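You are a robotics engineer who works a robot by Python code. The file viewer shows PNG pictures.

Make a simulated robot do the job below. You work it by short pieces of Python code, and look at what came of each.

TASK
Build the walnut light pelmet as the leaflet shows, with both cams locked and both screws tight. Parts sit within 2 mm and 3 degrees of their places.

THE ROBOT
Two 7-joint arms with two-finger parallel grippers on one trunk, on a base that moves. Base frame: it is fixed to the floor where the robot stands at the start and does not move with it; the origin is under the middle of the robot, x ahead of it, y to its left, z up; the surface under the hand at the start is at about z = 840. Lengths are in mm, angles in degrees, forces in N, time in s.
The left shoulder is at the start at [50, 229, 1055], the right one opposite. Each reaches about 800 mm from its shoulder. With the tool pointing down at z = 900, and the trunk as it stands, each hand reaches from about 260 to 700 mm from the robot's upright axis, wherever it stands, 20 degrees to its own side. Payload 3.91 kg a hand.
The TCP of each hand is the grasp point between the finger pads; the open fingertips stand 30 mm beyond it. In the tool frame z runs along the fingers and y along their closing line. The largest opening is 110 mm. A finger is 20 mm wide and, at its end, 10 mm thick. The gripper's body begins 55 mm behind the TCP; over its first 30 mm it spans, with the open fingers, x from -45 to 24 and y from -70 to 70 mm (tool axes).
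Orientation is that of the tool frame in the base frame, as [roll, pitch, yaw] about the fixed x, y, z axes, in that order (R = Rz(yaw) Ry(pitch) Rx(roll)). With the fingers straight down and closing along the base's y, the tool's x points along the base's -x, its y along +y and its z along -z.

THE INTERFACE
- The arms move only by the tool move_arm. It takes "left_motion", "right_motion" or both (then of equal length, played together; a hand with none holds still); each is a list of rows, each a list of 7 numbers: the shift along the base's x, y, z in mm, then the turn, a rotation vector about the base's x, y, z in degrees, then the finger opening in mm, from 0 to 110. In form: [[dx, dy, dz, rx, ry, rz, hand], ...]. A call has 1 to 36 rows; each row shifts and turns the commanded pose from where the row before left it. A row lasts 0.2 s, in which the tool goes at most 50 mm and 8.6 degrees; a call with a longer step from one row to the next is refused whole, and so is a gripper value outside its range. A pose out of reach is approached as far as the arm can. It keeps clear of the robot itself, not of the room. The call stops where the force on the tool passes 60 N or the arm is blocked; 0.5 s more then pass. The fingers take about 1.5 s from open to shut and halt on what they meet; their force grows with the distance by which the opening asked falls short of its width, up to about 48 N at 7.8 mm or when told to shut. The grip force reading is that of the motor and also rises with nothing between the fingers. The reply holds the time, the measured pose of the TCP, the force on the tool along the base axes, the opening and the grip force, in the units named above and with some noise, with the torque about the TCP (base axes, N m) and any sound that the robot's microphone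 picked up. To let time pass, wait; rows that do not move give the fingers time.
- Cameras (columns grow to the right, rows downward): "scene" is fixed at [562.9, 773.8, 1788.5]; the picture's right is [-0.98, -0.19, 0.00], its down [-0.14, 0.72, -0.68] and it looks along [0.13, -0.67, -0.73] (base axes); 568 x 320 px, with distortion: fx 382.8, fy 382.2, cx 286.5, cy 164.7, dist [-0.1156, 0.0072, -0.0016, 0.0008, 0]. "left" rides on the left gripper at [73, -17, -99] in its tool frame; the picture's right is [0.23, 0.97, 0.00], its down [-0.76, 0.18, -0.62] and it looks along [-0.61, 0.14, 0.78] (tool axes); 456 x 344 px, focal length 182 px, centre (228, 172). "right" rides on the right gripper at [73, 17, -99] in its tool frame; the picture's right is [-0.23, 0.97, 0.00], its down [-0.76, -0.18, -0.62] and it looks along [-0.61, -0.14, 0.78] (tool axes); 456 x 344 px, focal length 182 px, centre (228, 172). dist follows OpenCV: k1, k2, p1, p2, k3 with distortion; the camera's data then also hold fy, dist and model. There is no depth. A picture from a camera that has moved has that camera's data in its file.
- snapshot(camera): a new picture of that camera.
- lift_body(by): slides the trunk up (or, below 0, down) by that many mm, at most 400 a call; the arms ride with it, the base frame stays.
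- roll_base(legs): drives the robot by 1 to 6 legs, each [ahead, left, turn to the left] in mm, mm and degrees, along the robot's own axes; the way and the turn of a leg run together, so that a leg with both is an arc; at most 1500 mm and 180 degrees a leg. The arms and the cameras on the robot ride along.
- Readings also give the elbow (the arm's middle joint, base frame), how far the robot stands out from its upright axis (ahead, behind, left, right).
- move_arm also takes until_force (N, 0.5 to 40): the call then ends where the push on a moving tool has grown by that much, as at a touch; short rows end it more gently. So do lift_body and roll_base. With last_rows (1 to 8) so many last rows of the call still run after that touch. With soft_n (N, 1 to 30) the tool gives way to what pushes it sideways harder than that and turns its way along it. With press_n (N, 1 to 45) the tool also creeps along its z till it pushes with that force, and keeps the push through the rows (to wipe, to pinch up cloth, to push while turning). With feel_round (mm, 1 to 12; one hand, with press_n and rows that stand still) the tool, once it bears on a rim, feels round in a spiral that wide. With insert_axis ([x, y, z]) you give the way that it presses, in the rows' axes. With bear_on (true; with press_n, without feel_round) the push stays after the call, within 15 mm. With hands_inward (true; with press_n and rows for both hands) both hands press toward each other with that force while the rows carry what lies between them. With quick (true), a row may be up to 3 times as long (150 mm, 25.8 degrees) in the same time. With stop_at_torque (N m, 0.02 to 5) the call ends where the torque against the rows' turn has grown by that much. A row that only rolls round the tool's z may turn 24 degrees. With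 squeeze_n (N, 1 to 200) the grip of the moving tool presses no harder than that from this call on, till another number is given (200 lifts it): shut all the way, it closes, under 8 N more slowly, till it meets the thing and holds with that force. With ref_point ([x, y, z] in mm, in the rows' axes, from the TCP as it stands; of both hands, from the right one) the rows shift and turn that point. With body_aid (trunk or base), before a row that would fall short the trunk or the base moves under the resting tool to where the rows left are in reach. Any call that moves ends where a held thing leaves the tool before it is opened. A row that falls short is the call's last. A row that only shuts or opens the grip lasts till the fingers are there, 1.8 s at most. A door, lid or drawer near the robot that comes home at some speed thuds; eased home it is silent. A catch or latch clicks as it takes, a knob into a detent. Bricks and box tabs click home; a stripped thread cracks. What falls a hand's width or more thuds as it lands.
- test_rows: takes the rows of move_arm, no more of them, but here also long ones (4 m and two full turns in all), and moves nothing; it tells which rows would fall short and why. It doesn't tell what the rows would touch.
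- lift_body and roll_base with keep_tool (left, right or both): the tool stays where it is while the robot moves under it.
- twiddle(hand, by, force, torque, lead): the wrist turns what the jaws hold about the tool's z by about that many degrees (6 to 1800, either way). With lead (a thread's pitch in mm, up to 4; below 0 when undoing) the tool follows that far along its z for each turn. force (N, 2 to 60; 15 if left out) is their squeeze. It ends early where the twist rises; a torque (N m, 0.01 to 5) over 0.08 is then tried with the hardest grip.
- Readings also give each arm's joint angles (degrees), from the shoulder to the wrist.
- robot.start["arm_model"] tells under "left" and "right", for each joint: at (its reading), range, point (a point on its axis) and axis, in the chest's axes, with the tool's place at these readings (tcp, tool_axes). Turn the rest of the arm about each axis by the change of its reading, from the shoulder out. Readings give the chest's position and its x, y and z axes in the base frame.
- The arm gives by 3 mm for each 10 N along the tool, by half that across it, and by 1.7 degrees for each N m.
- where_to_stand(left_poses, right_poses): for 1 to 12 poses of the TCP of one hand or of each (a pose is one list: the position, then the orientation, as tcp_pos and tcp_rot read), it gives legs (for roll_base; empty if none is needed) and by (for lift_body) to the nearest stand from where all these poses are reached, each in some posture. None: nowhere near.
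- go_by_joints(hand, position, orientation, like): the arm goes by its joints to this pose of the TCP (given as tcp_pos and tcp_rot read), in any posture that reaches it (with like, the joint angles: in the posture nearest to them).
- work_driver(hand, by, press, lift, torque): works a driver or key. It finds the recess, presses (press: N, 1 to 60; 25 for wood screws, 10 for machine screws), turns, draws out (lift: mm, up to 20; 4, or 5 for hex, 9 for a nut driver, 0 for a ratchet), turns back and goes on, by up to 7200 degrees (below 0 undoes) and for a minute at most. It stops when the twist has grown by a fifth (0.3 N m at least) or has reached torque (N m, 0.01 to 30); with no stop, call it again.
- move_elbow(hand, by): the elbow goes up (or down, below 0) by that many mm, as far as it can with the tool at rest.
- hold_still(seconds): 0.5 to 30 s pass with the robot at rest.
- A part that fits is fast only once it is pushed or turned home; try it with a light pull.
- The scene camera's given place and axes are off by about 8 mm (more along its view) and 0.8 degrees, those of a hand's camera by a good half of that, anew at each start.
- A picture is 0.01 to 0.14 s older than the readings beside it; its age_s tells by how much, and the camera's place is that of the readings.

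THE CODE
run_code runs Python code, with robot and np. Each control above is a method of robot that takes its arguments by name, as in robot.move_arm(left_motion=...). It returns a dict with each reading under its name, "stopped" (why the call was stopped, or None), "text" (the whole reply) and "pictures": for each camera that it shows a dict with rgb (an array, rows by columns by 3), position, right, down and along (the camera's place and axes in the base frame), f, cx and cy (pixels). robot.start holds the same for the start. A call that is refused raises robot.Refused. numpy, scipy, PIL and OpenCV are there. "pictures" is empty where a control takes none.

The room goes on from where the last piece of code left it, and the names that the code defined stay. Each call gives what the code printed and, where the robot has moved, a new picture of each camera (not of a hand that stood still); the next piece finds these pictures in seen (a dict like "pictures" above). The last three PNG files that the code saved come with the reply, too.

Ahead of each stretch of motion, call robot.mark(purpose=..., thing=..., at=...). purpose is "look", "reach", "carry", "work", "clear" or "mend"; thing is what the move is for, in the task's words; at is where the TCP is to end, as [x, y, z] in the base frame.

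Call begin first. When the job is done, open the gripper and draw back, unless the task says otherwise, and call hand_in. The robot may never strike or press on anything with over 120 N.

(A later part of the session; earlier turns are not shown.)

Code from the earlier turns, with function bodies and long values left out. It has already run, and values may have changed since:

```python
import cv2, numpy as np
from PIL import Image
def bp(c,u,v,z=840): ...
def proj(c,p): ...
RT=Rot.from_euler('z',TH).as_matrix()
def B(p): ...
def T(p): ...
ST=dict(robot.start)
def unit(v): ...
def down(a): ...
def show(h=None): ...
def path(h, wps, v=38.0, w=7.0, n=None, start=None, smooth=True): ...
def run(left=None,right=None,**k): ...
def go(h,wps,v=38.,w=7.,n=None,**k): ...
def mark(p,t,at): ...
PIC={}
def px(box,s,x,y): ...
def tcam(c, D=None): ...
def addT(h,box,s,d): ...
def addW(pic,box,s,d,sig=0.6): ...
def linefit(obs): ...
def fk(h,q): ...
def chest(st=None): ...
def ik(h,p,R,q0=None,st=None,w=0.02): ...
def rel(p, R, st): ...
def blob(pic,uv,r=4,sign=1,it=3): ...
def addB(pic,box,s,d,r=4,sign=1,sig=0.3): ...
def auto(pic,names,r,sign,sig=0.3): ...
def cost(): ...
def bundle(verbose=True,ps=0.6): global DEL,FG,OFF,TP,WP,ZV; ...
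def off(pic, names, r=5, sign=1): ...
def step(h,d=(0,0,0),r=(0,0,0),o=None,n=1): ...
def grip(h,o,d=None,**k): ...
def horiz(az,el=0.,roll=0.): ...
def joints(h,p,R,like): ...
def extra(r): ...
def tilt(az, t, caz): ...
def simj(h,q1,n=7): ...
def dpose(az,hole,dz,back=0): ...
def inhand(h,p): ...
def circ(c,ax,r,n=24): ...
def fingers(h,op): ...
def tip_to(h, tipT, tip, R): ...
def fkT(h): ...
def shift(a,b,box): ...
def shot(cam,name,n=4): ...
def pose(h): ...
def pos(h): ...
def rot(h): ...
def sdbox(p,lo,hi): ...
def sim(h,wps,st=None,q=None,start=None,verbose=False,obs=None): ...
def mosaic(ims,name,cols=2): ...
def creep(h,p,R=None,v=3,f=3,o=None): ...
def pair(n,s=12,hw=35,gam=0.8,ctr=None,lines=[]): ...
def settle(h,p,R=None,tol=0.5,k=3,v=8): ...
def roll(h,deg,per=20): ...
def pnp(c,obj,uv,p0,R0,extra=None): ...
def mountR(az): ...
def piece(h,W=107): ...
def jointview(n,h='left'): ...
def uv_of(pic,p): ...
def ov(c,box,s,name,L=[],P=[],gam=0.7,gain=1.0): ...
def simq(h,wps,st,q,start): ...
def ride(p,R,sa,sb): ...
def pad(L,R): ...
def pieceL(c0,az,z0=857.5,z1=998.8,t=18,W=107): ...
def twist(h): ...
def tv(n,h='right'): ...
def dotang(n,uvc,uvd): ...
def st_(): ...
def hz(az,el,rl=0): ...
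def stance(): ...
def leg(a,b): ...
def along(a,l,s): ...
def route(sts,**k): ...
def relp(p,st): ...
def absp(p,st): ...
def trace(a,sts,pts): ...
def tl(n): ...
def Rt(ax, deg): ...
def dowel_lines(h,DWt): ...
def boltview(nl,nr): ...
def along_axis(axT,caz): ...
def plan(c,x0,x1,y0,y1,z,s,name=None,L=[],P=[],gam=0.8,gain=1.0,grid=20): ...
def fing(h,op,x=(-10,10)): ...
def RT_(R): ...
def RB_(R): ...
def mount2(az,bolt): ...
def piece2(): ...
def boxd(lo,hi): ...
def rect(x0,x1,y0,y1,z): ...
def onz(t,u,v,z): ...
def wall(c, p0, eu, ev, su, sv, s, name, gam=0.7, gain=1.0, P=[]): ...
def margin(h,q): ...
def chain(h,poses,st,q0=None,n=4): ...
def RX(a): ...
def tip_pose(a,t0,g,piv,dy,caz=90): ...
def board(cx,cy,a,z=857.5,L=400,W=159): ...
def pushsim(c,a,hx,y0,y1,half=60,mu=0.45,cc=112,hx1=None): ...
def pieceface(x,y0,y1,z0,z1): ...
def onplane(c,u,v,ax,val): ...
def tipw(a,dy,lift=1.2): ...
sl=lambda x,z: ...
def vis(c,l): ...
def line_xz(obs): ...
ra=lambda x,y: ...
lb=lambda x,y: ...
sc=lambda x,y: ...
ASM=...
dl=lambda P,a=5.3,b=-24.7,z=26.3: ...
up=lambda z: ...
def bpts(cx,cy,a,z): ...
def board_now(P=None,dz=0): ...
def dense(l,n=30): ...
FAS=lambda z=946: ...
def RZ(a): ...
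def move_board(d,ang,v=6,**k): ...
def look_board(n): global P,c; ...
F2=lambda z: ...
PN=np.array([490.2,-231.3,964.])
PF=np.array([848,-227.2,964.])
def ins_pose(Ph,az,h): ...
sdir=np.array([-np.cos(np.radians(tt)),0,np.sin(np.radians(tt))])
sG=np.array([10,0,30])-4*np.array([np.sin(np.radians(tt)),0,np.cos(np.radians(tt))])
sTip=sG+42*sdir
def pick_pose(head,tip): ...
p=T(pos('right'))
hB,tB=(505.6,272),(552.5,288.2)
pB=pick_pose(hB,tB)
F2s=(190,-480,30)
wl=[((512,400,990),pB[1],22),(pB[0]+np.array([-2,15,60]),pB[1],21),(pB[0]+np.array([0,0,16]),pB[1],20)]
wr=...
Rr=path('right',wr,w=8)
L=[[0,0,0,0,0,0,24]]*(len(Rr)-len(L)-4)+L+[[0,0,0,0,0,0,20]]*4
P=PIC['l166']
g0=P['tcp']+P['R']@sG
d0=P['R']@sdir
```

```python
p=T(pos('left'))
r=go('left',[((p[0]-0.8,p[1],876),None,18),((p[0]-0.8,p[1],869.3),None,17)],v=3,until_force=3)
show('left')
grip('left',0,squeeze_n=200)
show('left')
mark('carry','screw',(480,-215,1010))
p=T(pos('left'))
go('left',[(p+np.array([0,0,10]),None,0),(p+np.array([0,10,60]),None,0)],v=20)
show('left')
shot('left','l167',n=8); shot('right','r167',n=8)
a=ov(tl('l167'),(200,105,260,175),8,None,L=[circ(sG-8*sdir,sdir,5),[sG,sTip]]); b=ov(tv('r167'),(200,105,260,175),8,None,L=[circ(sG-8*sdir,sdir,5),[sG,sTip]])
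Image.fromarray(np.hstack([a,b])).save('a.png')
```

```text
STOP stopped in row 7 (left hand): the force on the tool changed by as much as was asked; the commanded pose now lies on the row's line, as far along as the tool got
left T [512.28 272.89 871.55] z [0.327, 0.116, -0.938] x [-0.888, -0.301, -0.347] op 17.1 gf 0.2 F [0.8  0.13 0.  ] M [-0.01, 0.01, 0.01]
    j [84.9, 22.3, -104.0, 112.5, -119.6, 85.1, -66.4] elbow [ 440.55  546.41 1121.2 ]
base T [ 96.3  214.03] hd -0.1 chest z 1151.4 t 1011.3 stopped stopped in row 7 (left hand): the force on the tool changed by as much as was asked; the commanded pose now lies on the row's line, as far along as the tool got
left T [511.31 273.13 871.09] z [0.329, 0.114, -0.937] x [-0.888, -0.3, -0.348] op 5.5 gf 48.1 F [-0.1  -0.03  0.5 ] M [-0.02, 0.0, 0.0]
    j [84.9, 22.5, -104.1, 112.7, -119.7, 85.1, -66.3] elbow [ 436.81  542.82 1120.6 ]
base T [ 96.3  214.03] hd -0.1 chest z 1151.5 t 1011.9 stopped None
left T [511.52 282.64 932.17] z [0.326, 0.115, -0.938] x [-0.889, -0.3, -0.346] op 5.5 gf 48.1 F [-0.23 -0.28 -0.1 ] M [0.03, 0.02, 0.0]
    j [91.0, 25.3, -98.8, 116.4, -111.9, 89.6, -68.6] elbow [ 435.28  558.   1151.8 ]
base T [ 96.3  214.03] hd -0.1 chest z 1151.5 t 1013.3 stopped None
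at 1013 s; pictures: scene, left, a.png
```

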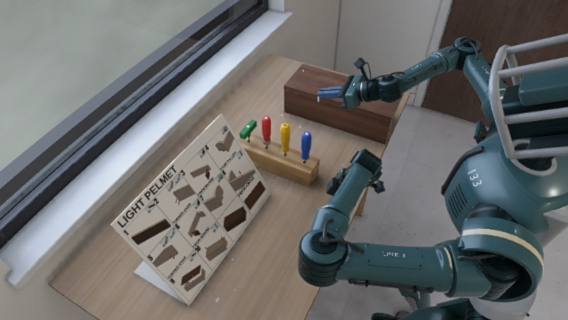

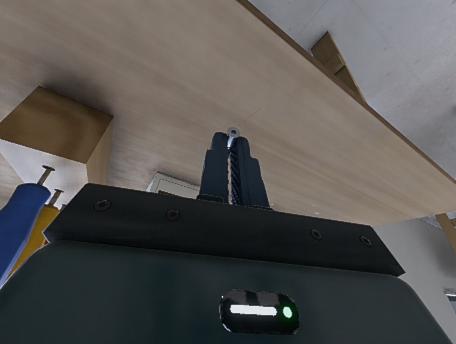

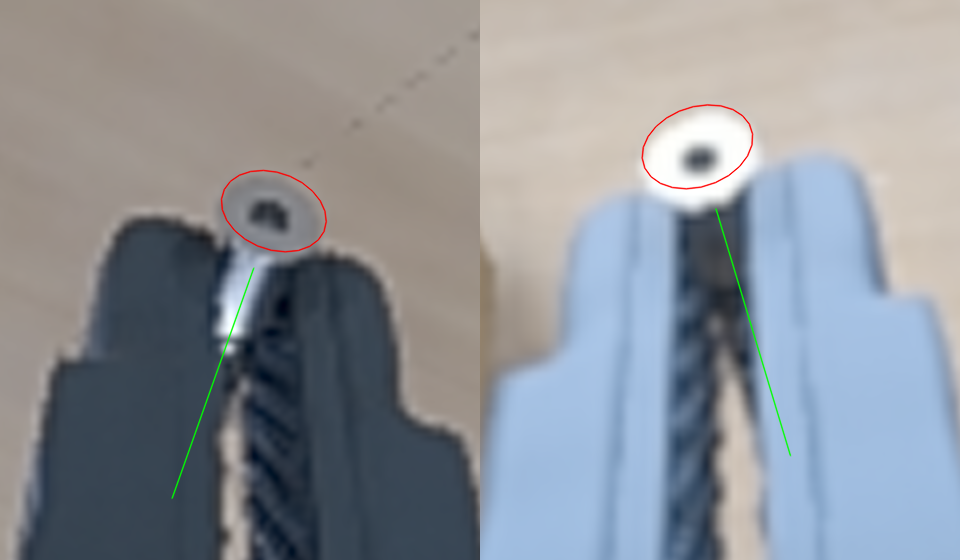

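```python
nn=np.array([np.sin(np.radians(20)),0,np.cos(np.radians(20))]); sHead=sG-7.5*sdir-1.0*nn; sTip=sG+42.5*sdir+0.7*nn; print(sHead,sTip)
def ins_pose(Ph,az,h,back=0):
    R=horiz(az,22); a=np.radians(az); return (Ph+np.array([0,0,h])-T(R@sTip)-back*np.array([np.cos(a),np.sin(a),0]),R)
sF2=list(F2s)+[1151]; s=list(stance())+[1151]
p0,R0=ins_pose(PN,-70,50,70)
pl,Rl=ride(p0,RT.T@R0,sF2,s); print(p0,pl)
wl=[((505,330,1010),hz(-125,60,-15),0),(pl,RT@Rl,0)]
print(np.round(T(wl[0][1][:,0]),2),np.round(T(wl[0][1][:,2]),2))
ql=sim('left',wl,obs=ASM,verbose=True)
trace(stance(),[(90,-150,12),F2s],[relp(T(pos('right')),s),relp(pl,s)])
```

```text
[15.34  0.   22.74] [-31.07   0.    41.43]
[ 457.1  -140.36 1058.33] [ 497.72  373.92 1058.33]
[-0.27 -0.83  0.48] [-0.29 -0.41 -0.87]
0 [510.72 288.43 941.67] [  90.55   27.88  -95.45  114.5  -105.28   89.24  -67.58] 0.0 [ 430.23  569.81 1152.3 ]
1 [509.93 294.21 951.18] [ 90.09  30.2  -92.39 112.54 -98.9   89.07 -66.14] 0.0 [ 424.88  581.14 1151.06]
2 [509.13 299.99 960.68] [ 89.52  32.49 -89.63 110.52 -92.76  88.92 -64.5 ] 0.0 [ 419.14  592.12 1149.31]
3 [508.33 305.77 970.19] [ 88.84  34.76 -87.15 108.53 -86.87  88.72 -62.62] 0.0 [ 412.98  602.82 1147.1 ]
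4 [507.54 311.56 979.69] [ 88.07  37.04 -84.92 106.63 -81.19  88.42 -60.49] 0.0 [ 406.33  613.32 1144.51]
5 [506.74 317.34 989.19] [ 87.2   39.35 -82.92 104.9  -75.72  87.96 -58.1 ] 0.0 [ 399.11  623.71 1141.6 ]
6 [505.95 323.12 998.7 ] [ 86.22  41.71 -81.13 103.4  -70.43  87.28 -55.46] 0.0 [ 391.23  634.04 1138.46]
7 [ 505.15  328.91 1008.2 ] [ 85.15  44.16 -79.51 102.21 -65.3   86.31 -52.59] 0.0 [ 382.58  644.38 1135.16]
8 [ 503.77  337.4  1018.15] [ 82.59  48.83 -76.66 103.19 -60.68  82.59 -54.49] 0.0 [ 364.55  663.1  1127.84]
9 [ 502.26  346.53 1028.19] [ 79.28  53.68 -73.63 104.34 -55.51  78.28 -58.06] 0.0 [ 343.73  681.   1120.  ]
10 [ 500.74  355.66 1038.24] [ 75.54  58.14 -70.76 105.25 -49.57  74.05 -62.28] 0.0 [ 322.72  695.96 1113.  ]
11 [ 499.23  364.79 1048.28] [ 71.36  62.19 -68.03 105.98 -42.78  70.   -67.2 ] 0.0 [ 302.12  708.2  1107.11]
12 [ 497.72  373.92 1058.33] [ 66.79  65.79 -65.43 106.64 -35.09  66.29 -72.88] 0.0 [ 282.5   717.97 1102.48]
left end q [ 66.79  65.79 -65.43 106.64 -35.09  66.29 -72.88] el [ 282.5   717.97 1102.48] err 0 near: {}
[ 88. 123.   3.] [[662.0, -72.0], [480.0, 304.0]]
[84. 32.  6.] [[667.0, -132.0], [466.0, 233.0]]
[ 84. -59.   9.] [[676.0, -193.0], [456.0, 162.0]]
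[  90. -150.   12.] [[688.0, -252.0], [449.0, 90.0]]
[ 105. -235.   16.] [[709.0, -290.0], [444.0, 33.0]]
[ 127. -319.   21.] [[734.0, -326.0], [444.0, -25.0]]
[ 155. -401.   26.] [[761.0, -361.0], [448.0, -83.0]]
[ 190. -480.   30.] [[790.0, -392.0], [457.0, -140.0]]
at 1013 s; pictures: none, as the robot has not moved
```

```python
go('left',wl,w=7.5)
r=route([(90,-150,12),F2s])
show()
p1,R1_=ins_pose(PF,35,50,75)
wr=[(p1,R1_,0)]
sim('right',wr+[(*ins_pose(PF,35,0),0)],obs={'pelmet':boxd([467,-277,839],[868,-112,964])})
go('right',wr)
show('right')
shot('left','l168',n=8); shot('right','r168',n=8)
a=plan(tcam('l168'),470,510,-251,-211,964,11,None,L=[circ(PN,[0,0,1],5.7)],grid=0); b=plan(tcam('r168'),828,868,-247,-207,964,11,None,L=[circ(PF,[0,0,1],5.7)],grid=0)
Image.fromarray(np.hstack([a,b])).save('a.png')
```

```text
left T [ 458.75 -139.58 1058.4 ] z [0.322, -0.869, -0.377] x [0.132, -0.353, 0.926] op 5.5 gf 48.7 F [-0.35  0.84  0.  ] M [0.0, 0.02, 0.0]
    j [65.1, 65.8, -63.9, 107.2, -36.0, 66.0, -72.2] elbow [  97.56   50.82 1100.7 ]
right T [ 790.23 -391.19 1070.22] z [0.771, 0.537, -0.341] x [0.283, 0.191, 0.94] op 5.4 gf 47.6 F [ 0.55  0.26 -0.6 ] M [0.02, 0.01, 0.01]
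    j [96.2, 60.6, -101.1, 121.1, 19.6, -55.2, -95.9] elbow [ 624.07 -792.71 1168.1 ]
base T [ 191.59 -478.46] hd 30.2 chest z 1153.5 t 1024.2 stopped None
right end q [  88.44   31.17 -101.14   90.36   17.24  -52.99  -91.45] el [ 660.11 -636.96 1142.15] err 0 near: {'wrist-pelmet': (44, 4), 'hand-pelmet': (24, 4)}
right T [ 767.3  -287.11 1057.87] z [0.759, 0.536, -0.37] x [0.304, 0.21, 0.929] op 5.4 gf 47.5 F [-0.12  0.07 -0.5 ] M [0.01, 0.03, 0.0]
    j [93.4, 39.7, -98.8, 110.6, 20.9, -64.6, -92.2] elbow [ 660.57 -687.01 1163.6 ]
base T [ 191.67 -478.75] hd 30.2 chest z 1154.0 t 1025.7 stopped None
at 1026 s; pictures: scene, right, left, a.png
```

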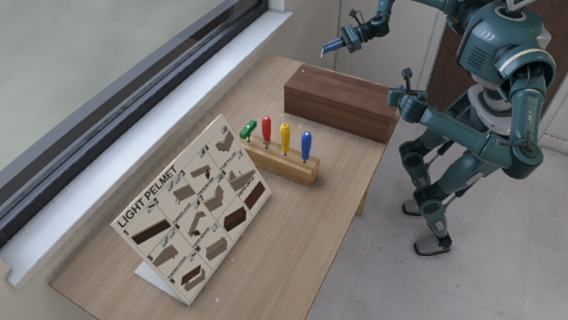

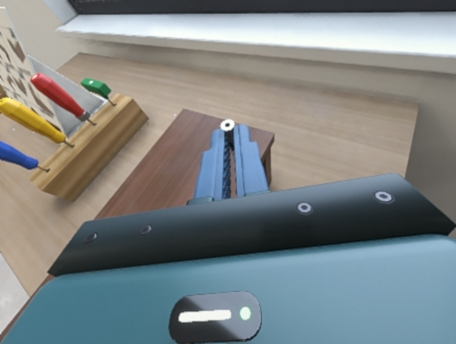

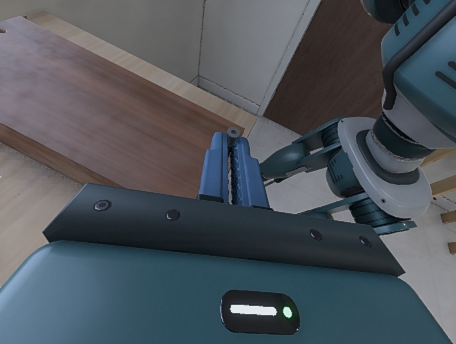

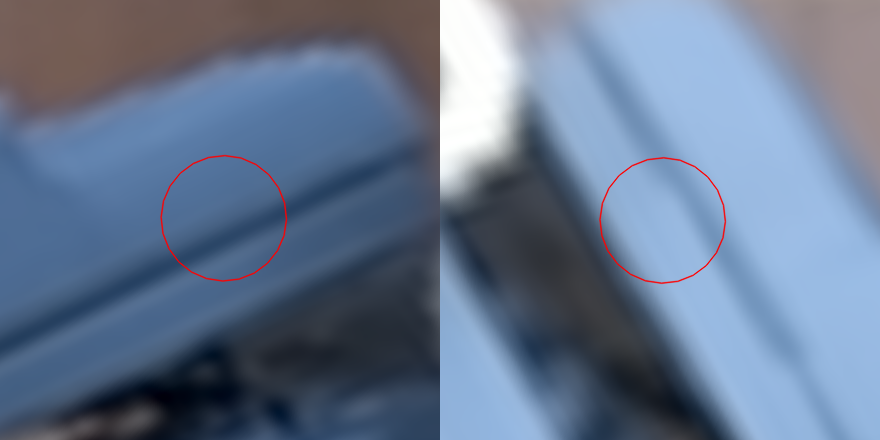

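```python
TB=lambda z=964:board(668.6,-193.6,0.76,z,398.5,159)
plan(tcam('r168'),780,890,-300,-90,964,4.5,'a.png',L=[TB(),circ(PF,[0,0,1],5.7)],grid=10)
plan(tcam('l168'),450,560,-300,-90,964,4.5,'b.png',L=[TB(),circ(PN,[0,0,1],5.7)],grid=10)
shot('scene','s168',n=16); cs=tcam('s168')
def scr(P): return [P['tcp']+P['R']@sHead,P['tcp']+P['R']@sTip]
u,v=proj(cs,scr(PIC['r168'])[1]); a=ov(cs,(int(u)-12,int(v)-18,int(u)+14,int(v)+8),18,None,P=scr(PIC['r168']))
u,v=proj(cs,scr(PIC['l168'])[1]); b=ov(cs,(int(u)-12,int(v)-18,int(u)+14,int(v)+8),18,None,P=scr(PIC['l168']))
Image.fromarray(np.hstack([a,b])).save('c.png')
```

```text
at 1026 s; pictures: a.png, b.png, c.png
```

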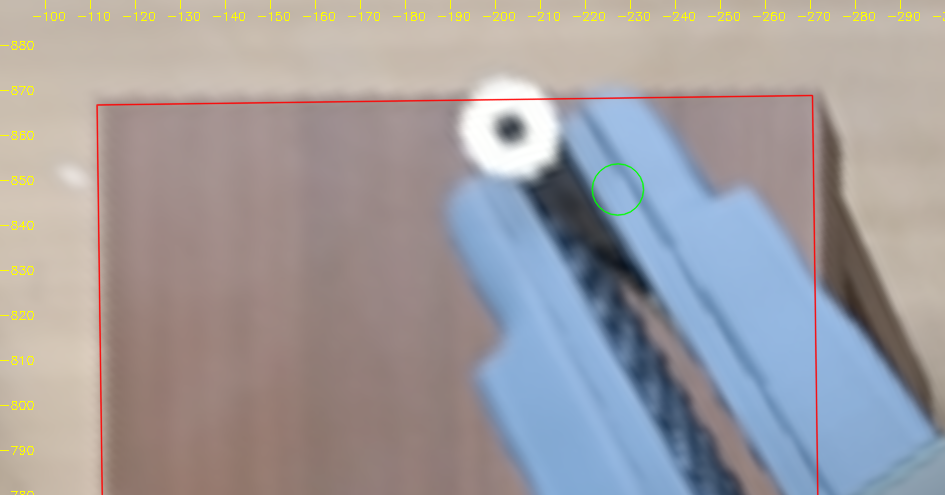

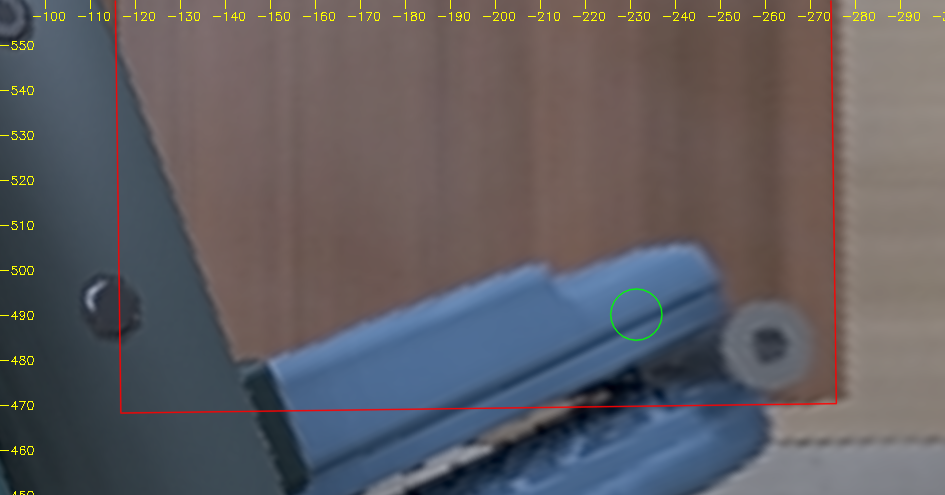

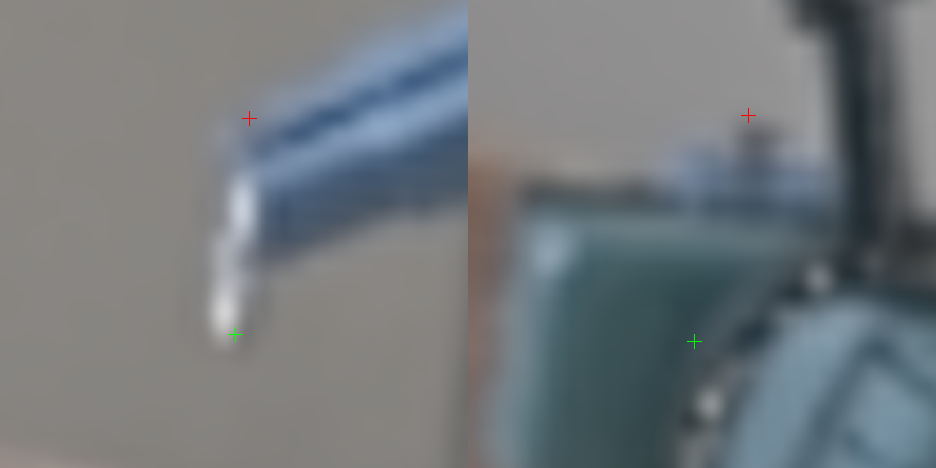

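```python
PF=np.array([848.8,-228.2,964.]); PN=np.array([490.4,-232.6,964.])
wr=[(*ins_pose(PF,35,18,12),0),(*ins_pose(PF,35,5),0)]; wl=[(*ins_pose(PN,-70,18,12),0),(*ins_pose(PN,-70,5),0)]
L,Rr=path('left',wl,v=16),path('right',wr,v=16); n=max(len(L),len(Rr)); L,Rr=path('left',wl,v=16,n=n),path('right',wr,v=16,n=n)
mark('carry','screws',wr[-1][0])
run(left=L+[[0,0,0,0,0,0,0]],right=Rr+[[0,0,0,0,0,0,0]])
show()
shot('left','l169',n=8); shot('right','r169',n=8); shot('scene','s169',n=16); cs=tcam('s169')
print(scr(PIC['r169']),scr(PIC['l169']))
a=plan(tcam('r169'),800,890,-290,-180,964,4.5,None,L=[TB(),circ(PF,[0,0,1],5.7)],grid=10)
b=plan(tcam('l169'),450,540,-290,-180,964,4.5,None,L=[TB(),circ(PN,[0,0,1],5.7)],grid=10)
Image.fromarray(np.hstack([a,b])).save('a.png')
u,v=proj(cs,PF); a=ov(cs,(int(u)-12,int(v)-18,int(u)+14,int(v)+8),18,None,P=scr(PIC['r169'])+[PF])
u,v=proj(cs,PN); b=ov(cs,(int(u)-12,int(v)-18,int(u)+14,int(v)+8),18,None,P=scr(PIC['l169'])+[PN])
Image.fromarray(np.hstack([a,b])).save('c.png')
print(proj(tcam('l169'),PF))
```

```text
left T [ 480.64 -207.65 1012.24] z [0.316, -0.872, -0.373] x [0.128, -0.35, 0.928] op 5.5 gf 48.1 F [-0.92  0.67  0.2 ] M [0.01, 0.03, 0.02]
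    j [61.8, 58.1, -68.0, 111.8, -44.2, 54.8, -69.0] elbow [ 133.87   44.56 1075.4 ]
right T [ 824.49 -242.26 1012.22] z [0.755, 0.533, -0.382] x [0.309, 0.224, 0.924] op 5.4 gf 47.3 F [ 0.44  0.65 -1.1 ] M [0.02, -0.0, -0.02]
    j [89.4, 31.3, -101.0, 90.9, 18.9, -53.1, -92.7] elbow [ 658.51 -639.69 1147.1 ]
base T [ 191.67 -478.75] hd 30.2 chest z 1150.7 t 1027.7 stopped None
[array([ 846.39, -226.7 , 1017.72]), array([ 846.18, -227.14,  967.69])] [array([ 489.78, -232.85, 1017.99]), array([ 489.73, -232.92,  967.96])]
[-90.62  13.42]
at 1028 s; pictures: scene, right, left, a.png, c.png
```

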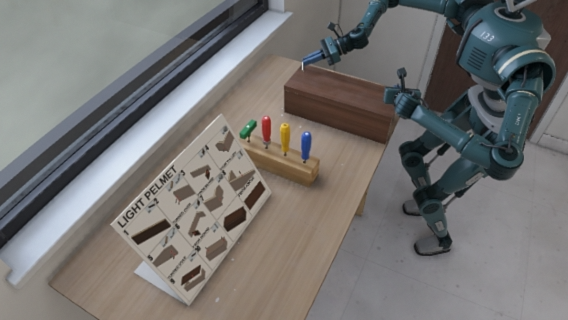

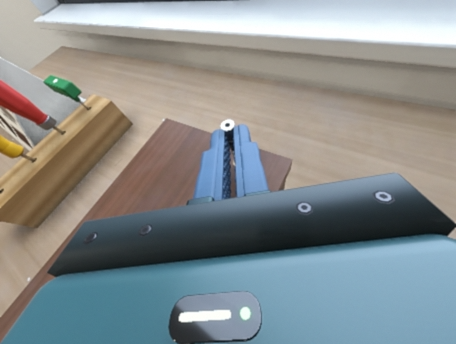

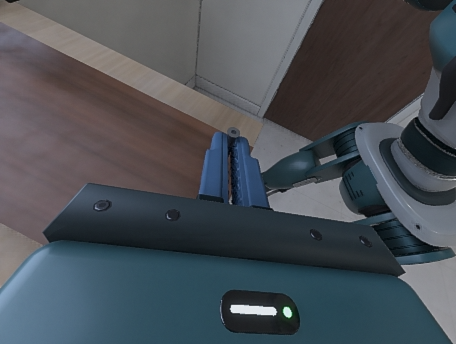

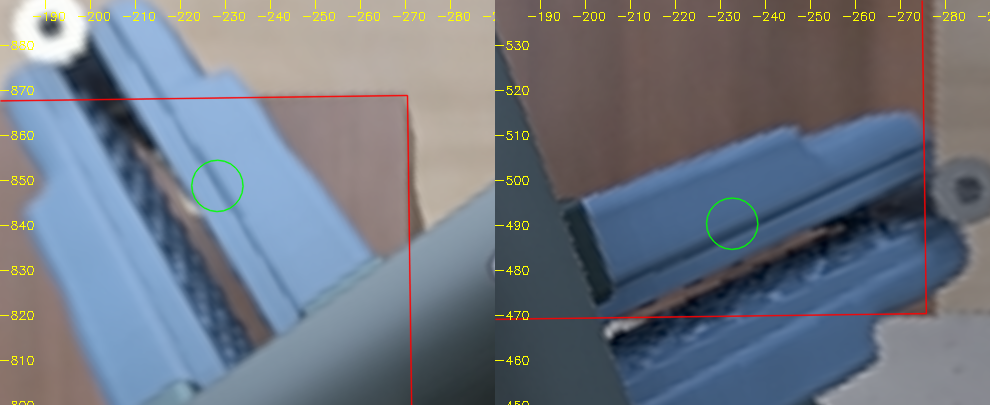

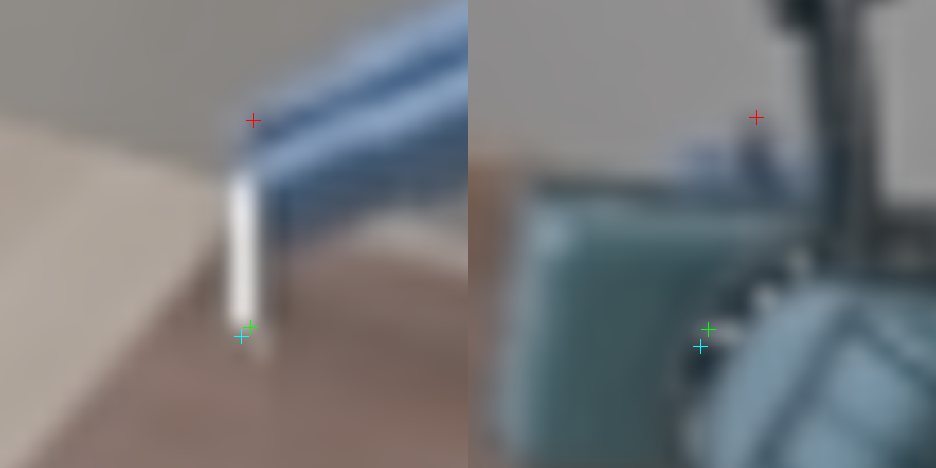

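```python
mark('work','screw',ins_pose(PF,35,-14)[0])
r=run(right=[list(B(np.array([1.3,0,-1.0])))+[0,0,0,0]]+[[0,0,-2.0,0,0,0,0]]*8,until_force=3)
show('right'); print(T(pos('right'))+RT.T@rot('right')@sTip)
mark('work','screw',ins_pose(PN,-70,-14)[0])
r=run(left=[list(B(np.array([0.4,-0.4,-1.0])))+[0,0,0,0]]+[[0,0,-2.0,0,0,0,0]]*8,until_force=3)
show('left'); print(T(pos('left'))+RT.T@rot('left')@sTip)
shot('left','l170',n=8); shot('right','r170',n=8)
a=ov(tl('l170'),(200,105,260,175),8,None,L=[circ(sHead,sdir,5),[sG,sTip]]); b=ov(tv('r170'),(200,105,260,175),8,None,L=[circ(sHead,sdir,5),[sG,sTip]])
Image.fromarray(np.hstack([a,b])).save('a.png')
```

```text
STOP stopped in row 7 (right hand): the force on the tool changed by as much as was asked; the commanded pose now lies on the row's line, as far along as the tool got
right T [ 825.47 -241.16 1003.  ] z [0.756, 0.533, -0.38] x [0.308, 0.222, 0.925] op 5.4 gf 48.3 F [ 0.25 -0.14  0.1 ] M [-0.01, 0.02, 0.03]
    j [88.3, 31.0, -101.1, 90.0, 17.6, -52.5, -92.0] elbow [ 659.34 -637.89 1137.7 ]
base T [ 191.67 -478.75] hd 30.2 chest z 1150.6 t 1029.7 stopped stopped in row 7 (right hand): the force on the tool changed by as much as was asked; the commanded pose now lies on the row's line, as far along as the tool got
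[ 847.24 -225.97  958.53]
STOP stopped in row 7 (left hand): the force on the tool changed by as much as was asked; the commanded pose now lies on the row's line, as far along as the tool got
left T [ 480.71 -207.45 1005.06] z [0.315, -0.871, -0.377] x [0.128, -0.354, 0.926] op 5.5 gf 48.6 F [ 0.41  0.02 -0.4 ] M [0.02, 0.03, 0.02]
    j [60.8, 57.9, -68.2, 111.4, -44.6, 54.5, -69.9] elbow [ 132.7   43.6 1066.6]
base T [ 191.67 -478.75] hd 30.2 chest z 1150.6 t 1031.6 stopped stopped in row 7 (left hand): the force on the tool changed by as much as was asked; the commanded pose now lies on the row's line, as far along as the tool got
[ 489.79 -232.54  960.68]
at 1032 s; pictures: scene, right, left, a.png
```

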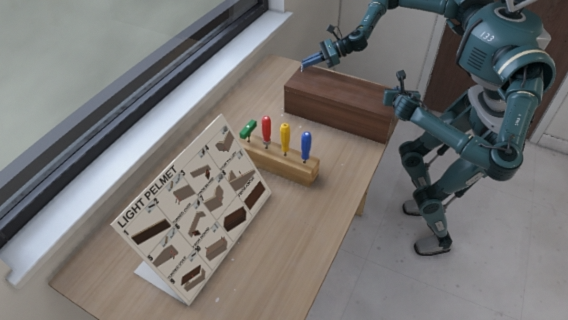

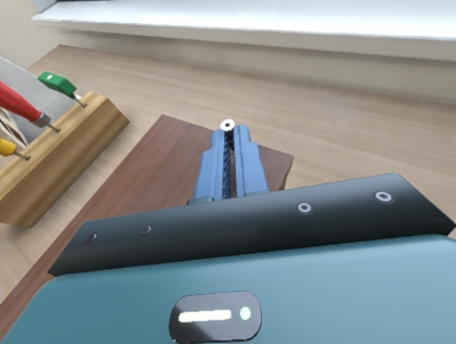

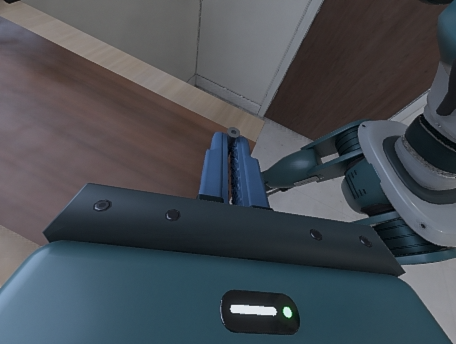

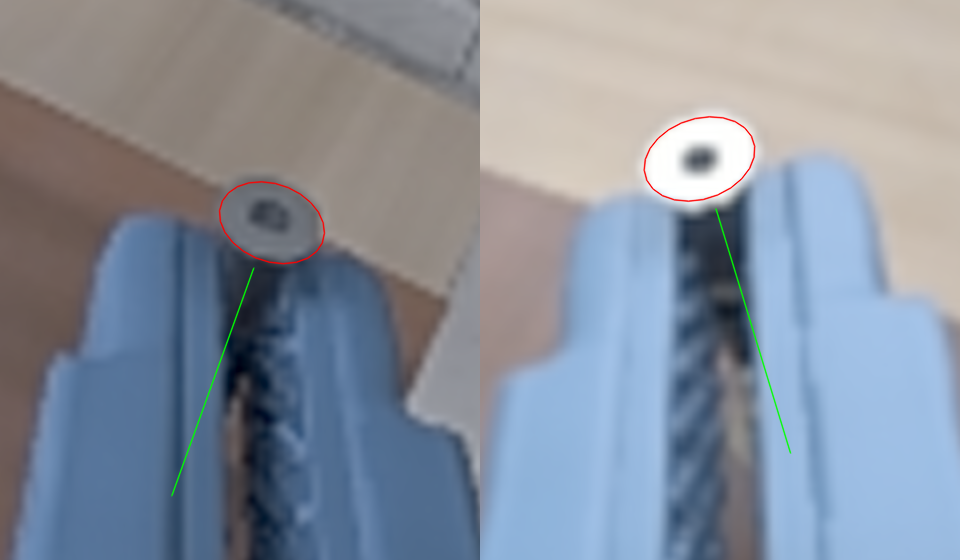

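```python
Z=[[0,0,0,0,0,0,0]]
r=run(left=[[0,0,-1.25,0,0,0,0]]*2+Z*3,right=[[0,0,-1.25,0,0,0,0]]*2+Z*3)
for h in ('right','left'): print(h,T(pos(h))+RT.T@rot(h)@sTip,T(ST[h+'_ft_force']),T(ST[h+'_wrist_torque']))
```

```text
right [ 847.94 -226.66  956.75] [-1.12  1.34  0.8 ] [0.06 0.01 0.04]
left [ 489.85 -232.24  959.59] [1.29 2.36 2.8 ] [-0.01 -0.05 -0.01]
at 1033 s; pictures: scene
```

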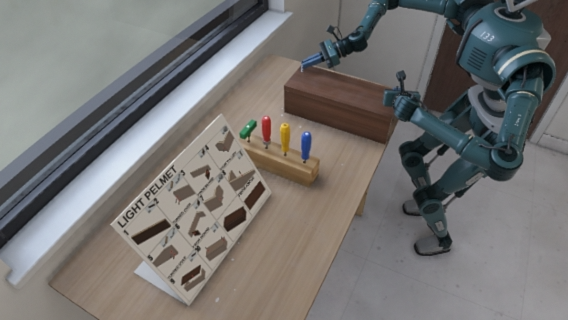

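```python
L=[list(B(np.array([0.6,1.1,-0.5])))+[0,0,0,0]]+[[0,0,-1.5,0,0,0,0]]*3+Z*3
Rr=[list(B(np.array([-0.4,0.5,-0.5])))+[0,0,0,0]]+[[0,0,-1.5,0,0,0,0]]*3+Z*3
r=run(left=L,right=Rr)
for h in ('right','left'): print(h,T(pos(h))+RT.T@rot(h)@sTip,T(ST[h+'_ft_force']),T(ST[h+'_wrist_torque']))
```

```text
right [ 846.   -226.79  952.38] [0.86 0.98 0.3 ] [ 0.06 -0.02  0.  ]
left [ 490.47 -231.98  953.97] [-2.22  1.54  1.4 ] [0.01 0.06 0.  ]
at 1034 s; pictures: scene, right, left
```

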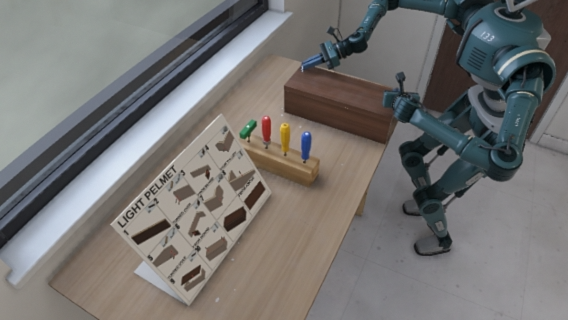

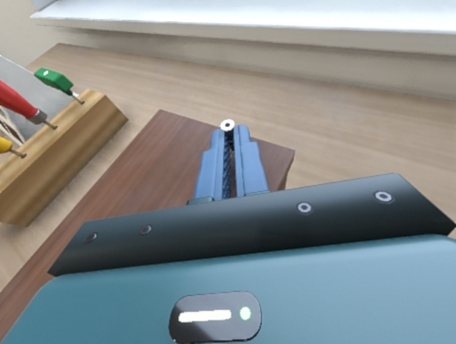

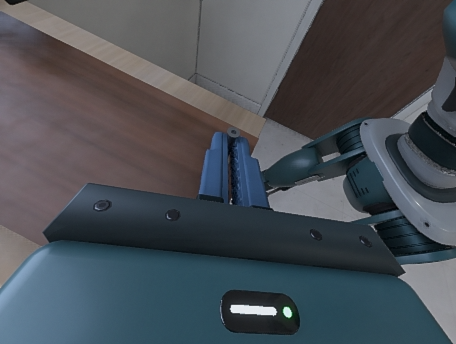

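```python
L=[list(B(np.array([-0.3,0.3,-1.5])))+[0,0,0,0]]+[[0,0,-1.5,0,0,0,0]]*4+Z*3
Rr=[list(B(np.array([0.2,0.2,-1.2])))+[0,0,0,0]]+[[0,0,-1.2,0,0,0,0]]*4+Z*3
r=run(left=L,right=Rr)
for h in ('right','left'): print(h,T(pos(h))+RT.T@rot(h)@sTip,T(ST[h+'_ft_force']),T(ST[h+'_wrist_torque']))
run(left=[[0,0,0,0,0,0,20]],right=[[0,0,0,0,0,0,20]])
shot('left','l171',n=8); shot('right','r171',n=8)
a=ov(tl('l171'),(200,105,260,175),8,None,L=[circ(sHead,sdir,5),[sG,sTip]]); b=ov(tv('r171'),(200,105,260,175),8,None,L=[circ(sHead,sdir,5),[sG,sTip]])
Image.fromarray(np.hstack([a,b])).save('a.png')
```

```text
right [ 847.91 -227.24  946.74] [-0.62 -0.39  0.  ] [-0.    0.01 -0.01]
left [ 490.46 -230.56  945.25] [-0.85  0.06 -1.  ] [0.03 0.02 0.02]
at 1037 s; pictures: scene, right, left, a.png
```

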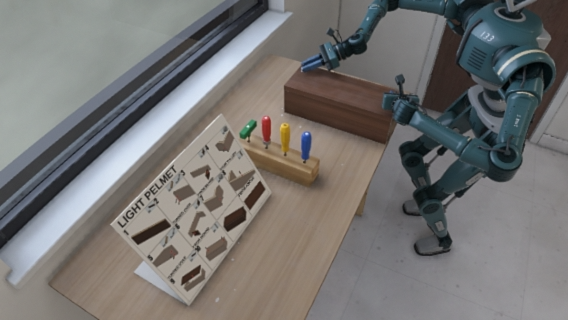

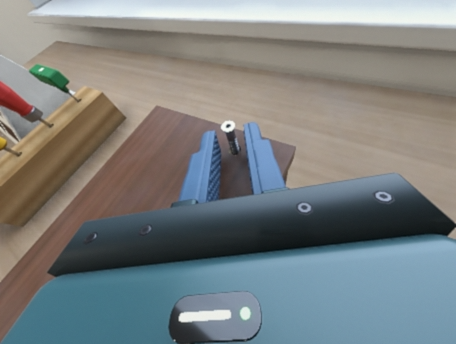

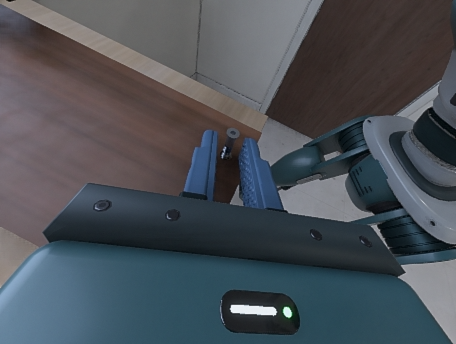

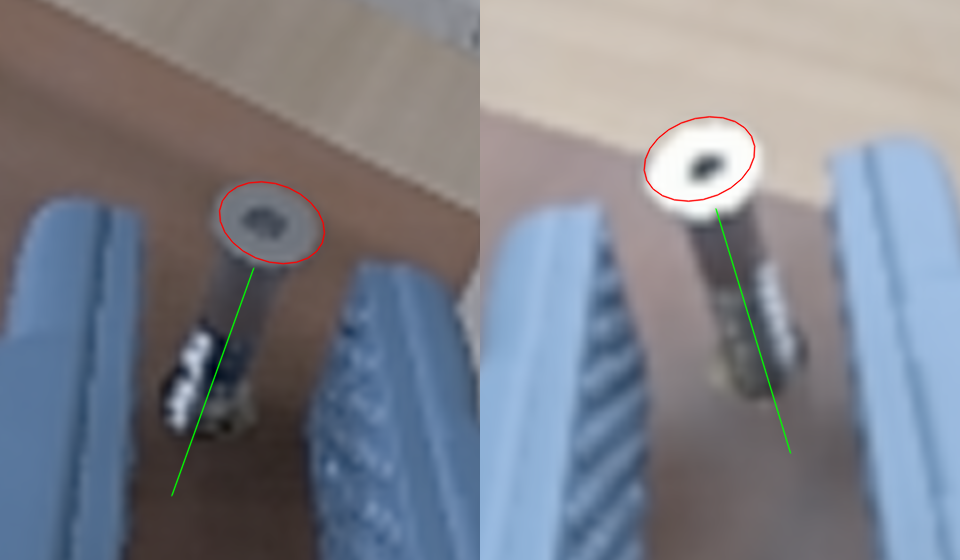

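```python
S2=(95,115,10); sS2=list(S2)+[1151]; s=list(stance())+[1151]
PEL={'pelmet':boxd([467,-277,839],[868,-112,964]),'sn':boxd([485,-237,964],[496,-226,996]),'sf':boxd([842,-233,964],[853,-222,996])}
pr,Rr_=ride([651,152,1092],RT.T@down(0),sS2,s)
pl=absp(np.array([400,300,1070.]),s)
pR,pL=T(pos('right')),T(pos('left'))
zr,zl=T(rot('right')[:,2]),T(rot('left')[:,2])
wr=[(pR-zr*30,None,22),((760,-275,1055),horiz(28,50),36),(pr,RT@Rr_,46)]
wl=[(pL-zl*30,None,22),(pl,horiz(-65,40),10)]
qr=sim('right',wr,obs=PEL); ql=sim('left',wl,obs=PEL)
Rr=path('right',wr,v=30); L=path('left',wl,v=30); n=max(len(L),len(Rr)); L,Rr=path('left',wl,v=30,n=n),path('right',wr,v=30,n=n)
mark('clear','screws',pr)
run(left=L,right=Rr)
shot('right','r172',n=6); shot('scene','s172',n=6)
trace(stance(),[(100,-160,16),S2],[relp(pr,s),relp(pl,s)])
mark('reach','hex driver',(653,153,1078))
r=route([(100,-160,16),S2])
show()
shot('right','r173',n=10)
ov(tcam('r173'),(170,20,300,170),6.5,'b.png',P=[[652.7,153.6,1035],[658.3,147.4,907.5]])
```

```text
right end q [ 101.69   11.56  -84.37   60.35   96.19 -102.52 -119.95] el [ 631.61 -536.99 1214.98] err 0 near: {'hand-pelmet': (27, 0)}
left end q [ 71.31  78.   -60.82  99.54 -44.18  85.98 -71.56] el [  38.43   43.65 1133.79] err 0 near: {'hand-pelmet': (33, 0)}
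[ 161. -401.   27.] [[683.0, -207.0], [384.0, 46.0]]
[ 136. -322.   23.] [[669.0, -160.0], [386.0, 111.0]]
[ 115. -242.   20.] [[658.0, -113.0], [392.0, 175.0]]
[ 100. -160.   16.] [[649.0, -65.0], [402.0, 239.0]]
[ 96. -91.  14.] [[647.0, -11.0], [408.0, 299.0]]
[ 94. -23.  13.] [[647.0, 43.0], [416.0, 360.0]]
[94. 46. 12.] [[648.0, 98.0], [426.0, 420.0]]
[ 95. 115.  10.] [[651.0, 152.0], [437.0, 480.0]]
left T [ 432.02  481.79 1071.44] z [0.069, -0.762, -0.644] x [0.062, -0.641, 0.765] op 10.4 gf 0.0 F [-0.12 -0.66 -0.5 ] M [0.03, 0.01, 0.0]
    j [69.0, 78.0, -58.2, 99.8, -44.7, 86.2, -71.2] elbow [ 124.2   661.24 1132.  ]
right T [ 647.72  158.23 1090.47] z [-0.003, 0.003, -1.0] x [1.0, 0.008, -0.003] op 45.5 gf 0.0 F [-0.44  0.08  0.2 ] M [-0.02, 0.02, 0.01]
    j [102.3, 11.4, -86.1, 60.3, 97.8, -101.3, -120.0] elbow [ 487.14  -87.49 1218.  ]
base T [ 91.79 118.63] hd 10.2 chest z 1152.6 t 1046.1 stopped None
at 1046 s; pictures: scene, right, left, b.png
```

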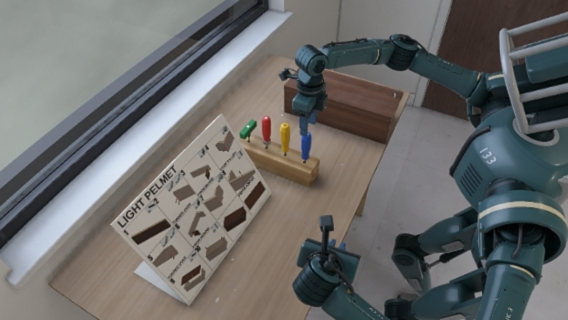

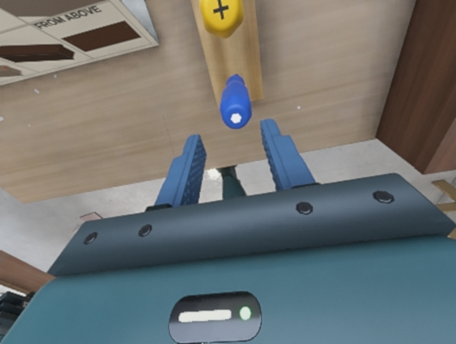

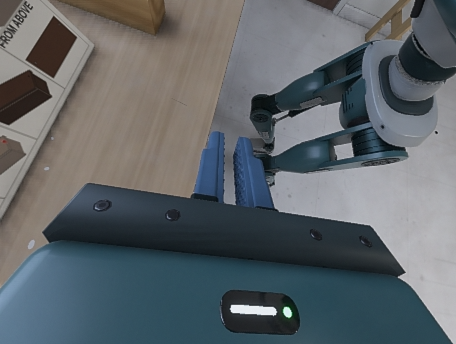

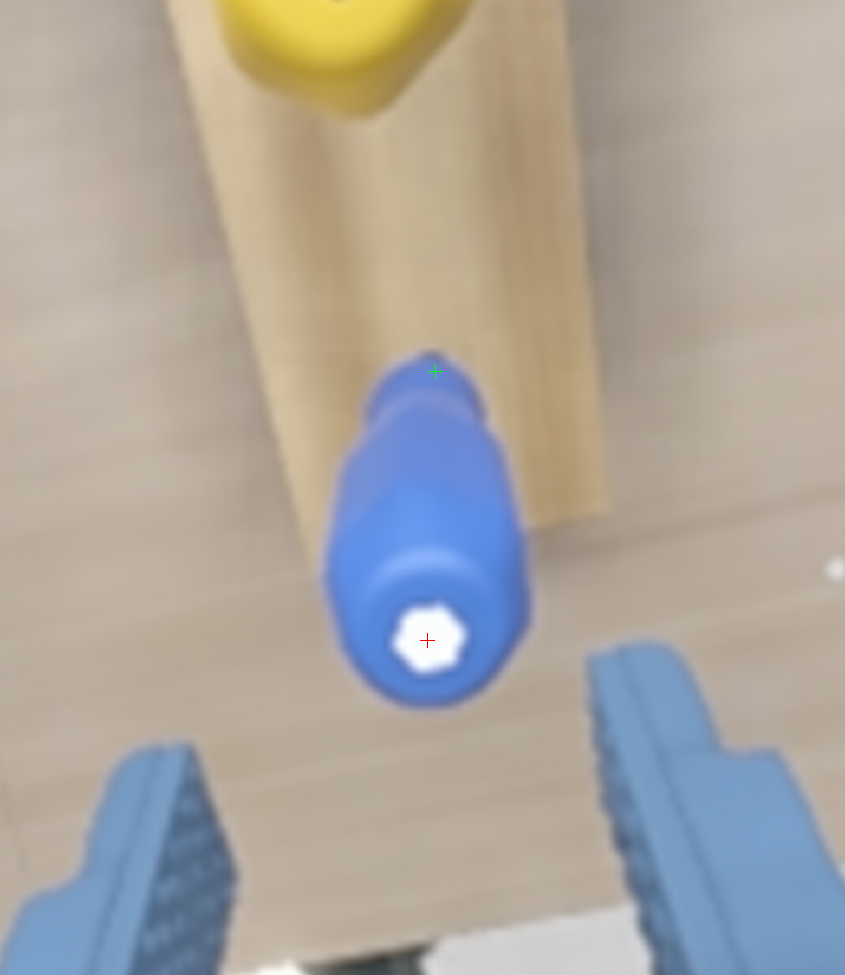

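```python
c=tcam('r173'); box=(170,20,300,170)
top=bp(c,*px(box,6.5,430,638),1035); hole=np.array([658.3,148.0,907.5]); ax=unit(hole-top); print(top,ax)
L=[circ(top+ax*s,ax,r) for s,r in [(0,9),(12,14.5),(70,14),(100,10)]]
ov(c,(210,65,265,135),12,'a.png',L=L,P=[hole])
cs=tcam(shot('scene','s173',n=10)); u,v=proj(cs,top)
a=ov(cs,(int(u)-15,int(v)-8,int(u)+15,int(v)+36),16,None,P=[top,hole])
c2=tcam('r142'); u,v=proj(c2,top); b=ov(c2,(int(u)-18,int(v)-9,int(u)+26,int(v)+79),8,None,P=[top,hole])
Image.fromarray(np.hstack([a,b])).save('b.png')
```

```text
[ 652.85  153.14 1035.  ] [ 0.04 -0.04 -1.  ]
at 1046 s; pictures: a.png, b.png
```

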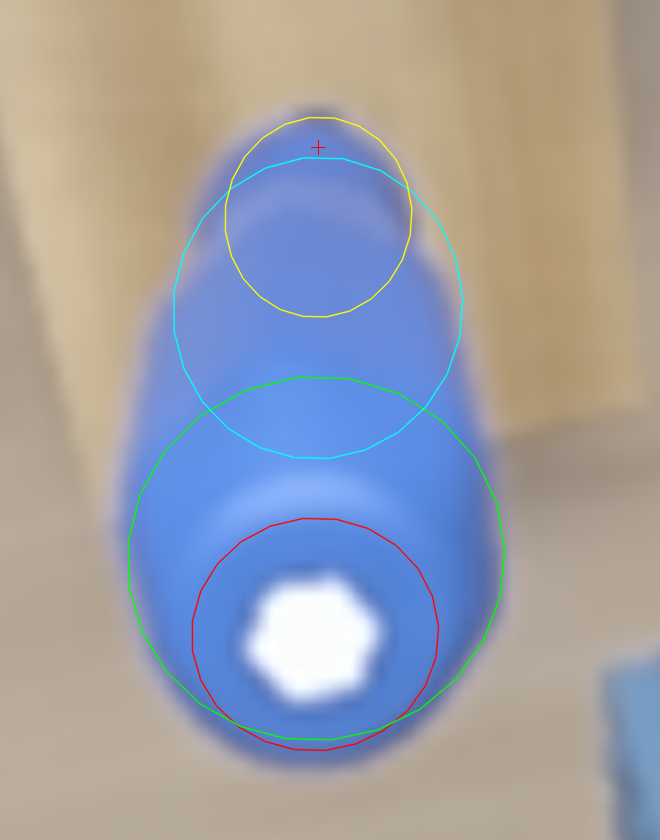

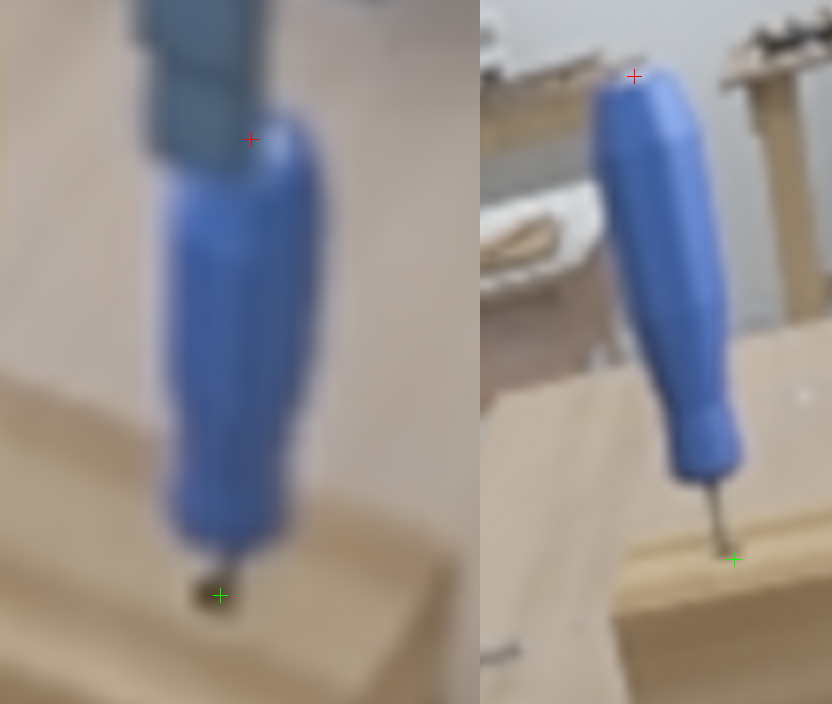

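```python
ax=unit(np.array([0.033,-0.028,-1])); RD=along_axis(ax,0)
pg=top+ax*(1035-983)/(-ax[2])
mark('reach','hex driver',pg)
go('right',[(top-ax*36,RD,46),(top+ax*25,RD,46)],v=20)
r=go('right',[(pg,RD,44)],v=6,until_force=6)
show('right')
shot('right','r174',n=6)
ov(tcam('r174'),(180,90,290,210),7,'a.png',P=[hole],L=[[PIC['r174']['tcp']+PIC['r174']['R'][:,2]*s for s in (-20,75)]])
```

```text
right T [655.24 152.43 982.31] z [0.039, -0.03, -0.999] x [0.999, -0.002, 0.039] op 44.2 gf 0.0 F [-0.06  0.19 -0.1 ] M [0.05, -0.02, 0.02]
    j [93.0, 14.0, -91.4, 66.7, 90.2, -91.1, -116.9] elbow [ 492.98  -99.64 1168.5 ]
base T [ 91.86 118.76] hd 10.2 chest z 1154.0 t 1049.5 stopped None
at 1050 s; pictures: scene, right, a.png
```

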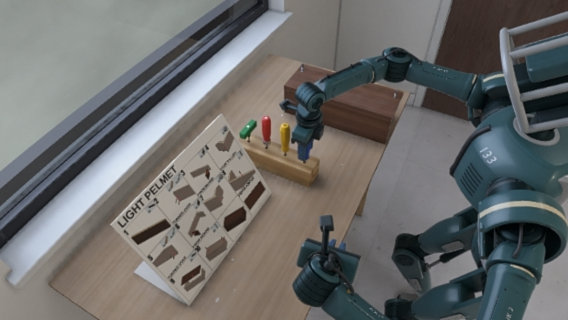

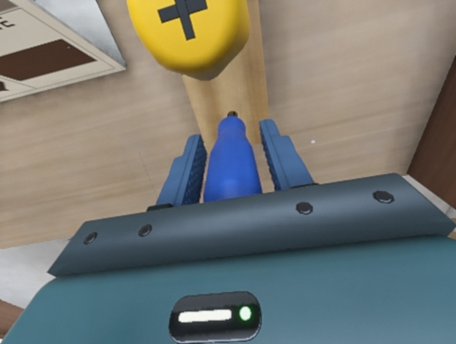

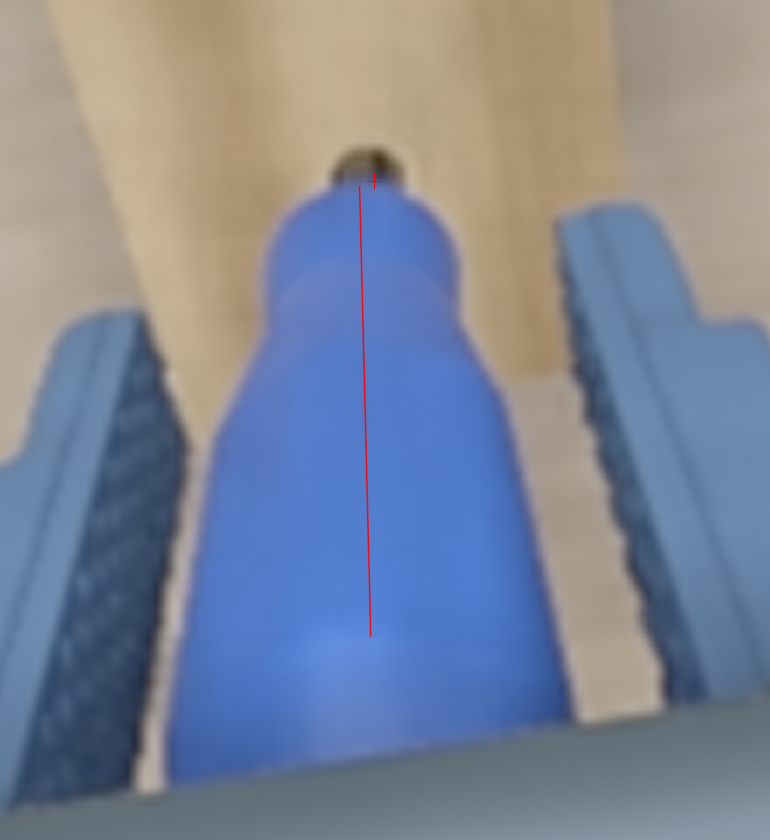

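```python
grip('right',0,squeeze_n=200)
show('right')
p=T(pos('right'))
mark('carry','hex driver',(490,-231,1138))
go('right',[(p-ax*84,None,0)],v=20)
show('right')
shot('right','r175',n=10); shot('scene','s175',n=12)
t=tv('r175')
a=ov(t,(215,80,247,130),14,None,L=[[[0,0,60],[0,0,137]]],P=[[0,0,137]]); b=ov(tv('r122'),(215,80,247,130),14,None,L=[[[0,0,60],[0,0,137]]],P=[[0,0,137]])
Image.fromarray(np.hstack([a,b])).save('a.png')
cs=tcam('s175'); P=PIC['r175']; p=P['tcp']; z=P['R'][:,2]
u,v=proj(cs,p+z*90); ov(cs,(int(u)-20,int(v)-25,int(u)+20,int(v)+20),18,'b.png',P=[p+z*137,p+z*60])
```

```text
right T [655.24 152.46 982.27] z [0.04, -0.03, -0.999] x [0.999, -0.002, 0.04] op 26.8 gf 48.0 F [-0.48  0.59  0.5 ] M [-0.0, 0.01, 0.0]
    j [93.0, 14.0, -91.4, 66.8, 90.2, -91.0, -116.9] elbow [ 492.98  -99.64 1168.5 ]
base T [ 91.86 118.76] hd 10.2 chest z 1154.0 t 1050.3 stopped None
right T [ 651.37  155.3  1066.95] z [0.039, -0.031, -0.999] x [0.999, -0.001, 0.039] op 26.8 gf 48.2 F [-0.05 -0.54 -1.1 ] M [-0.01, -0.0, 0.04]
    j [99.8, 12.3, -86.5, 63.8, 93.4, -99.7, -117.8] elbow [ 490.76  -92.06 1209.1 ]
base T [ 91.83 118.85] hd 10.2 chest z 1154.0 t 1051.9 stopped None
at 1052 s; pictures: scene, right, a.png, b.png
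```

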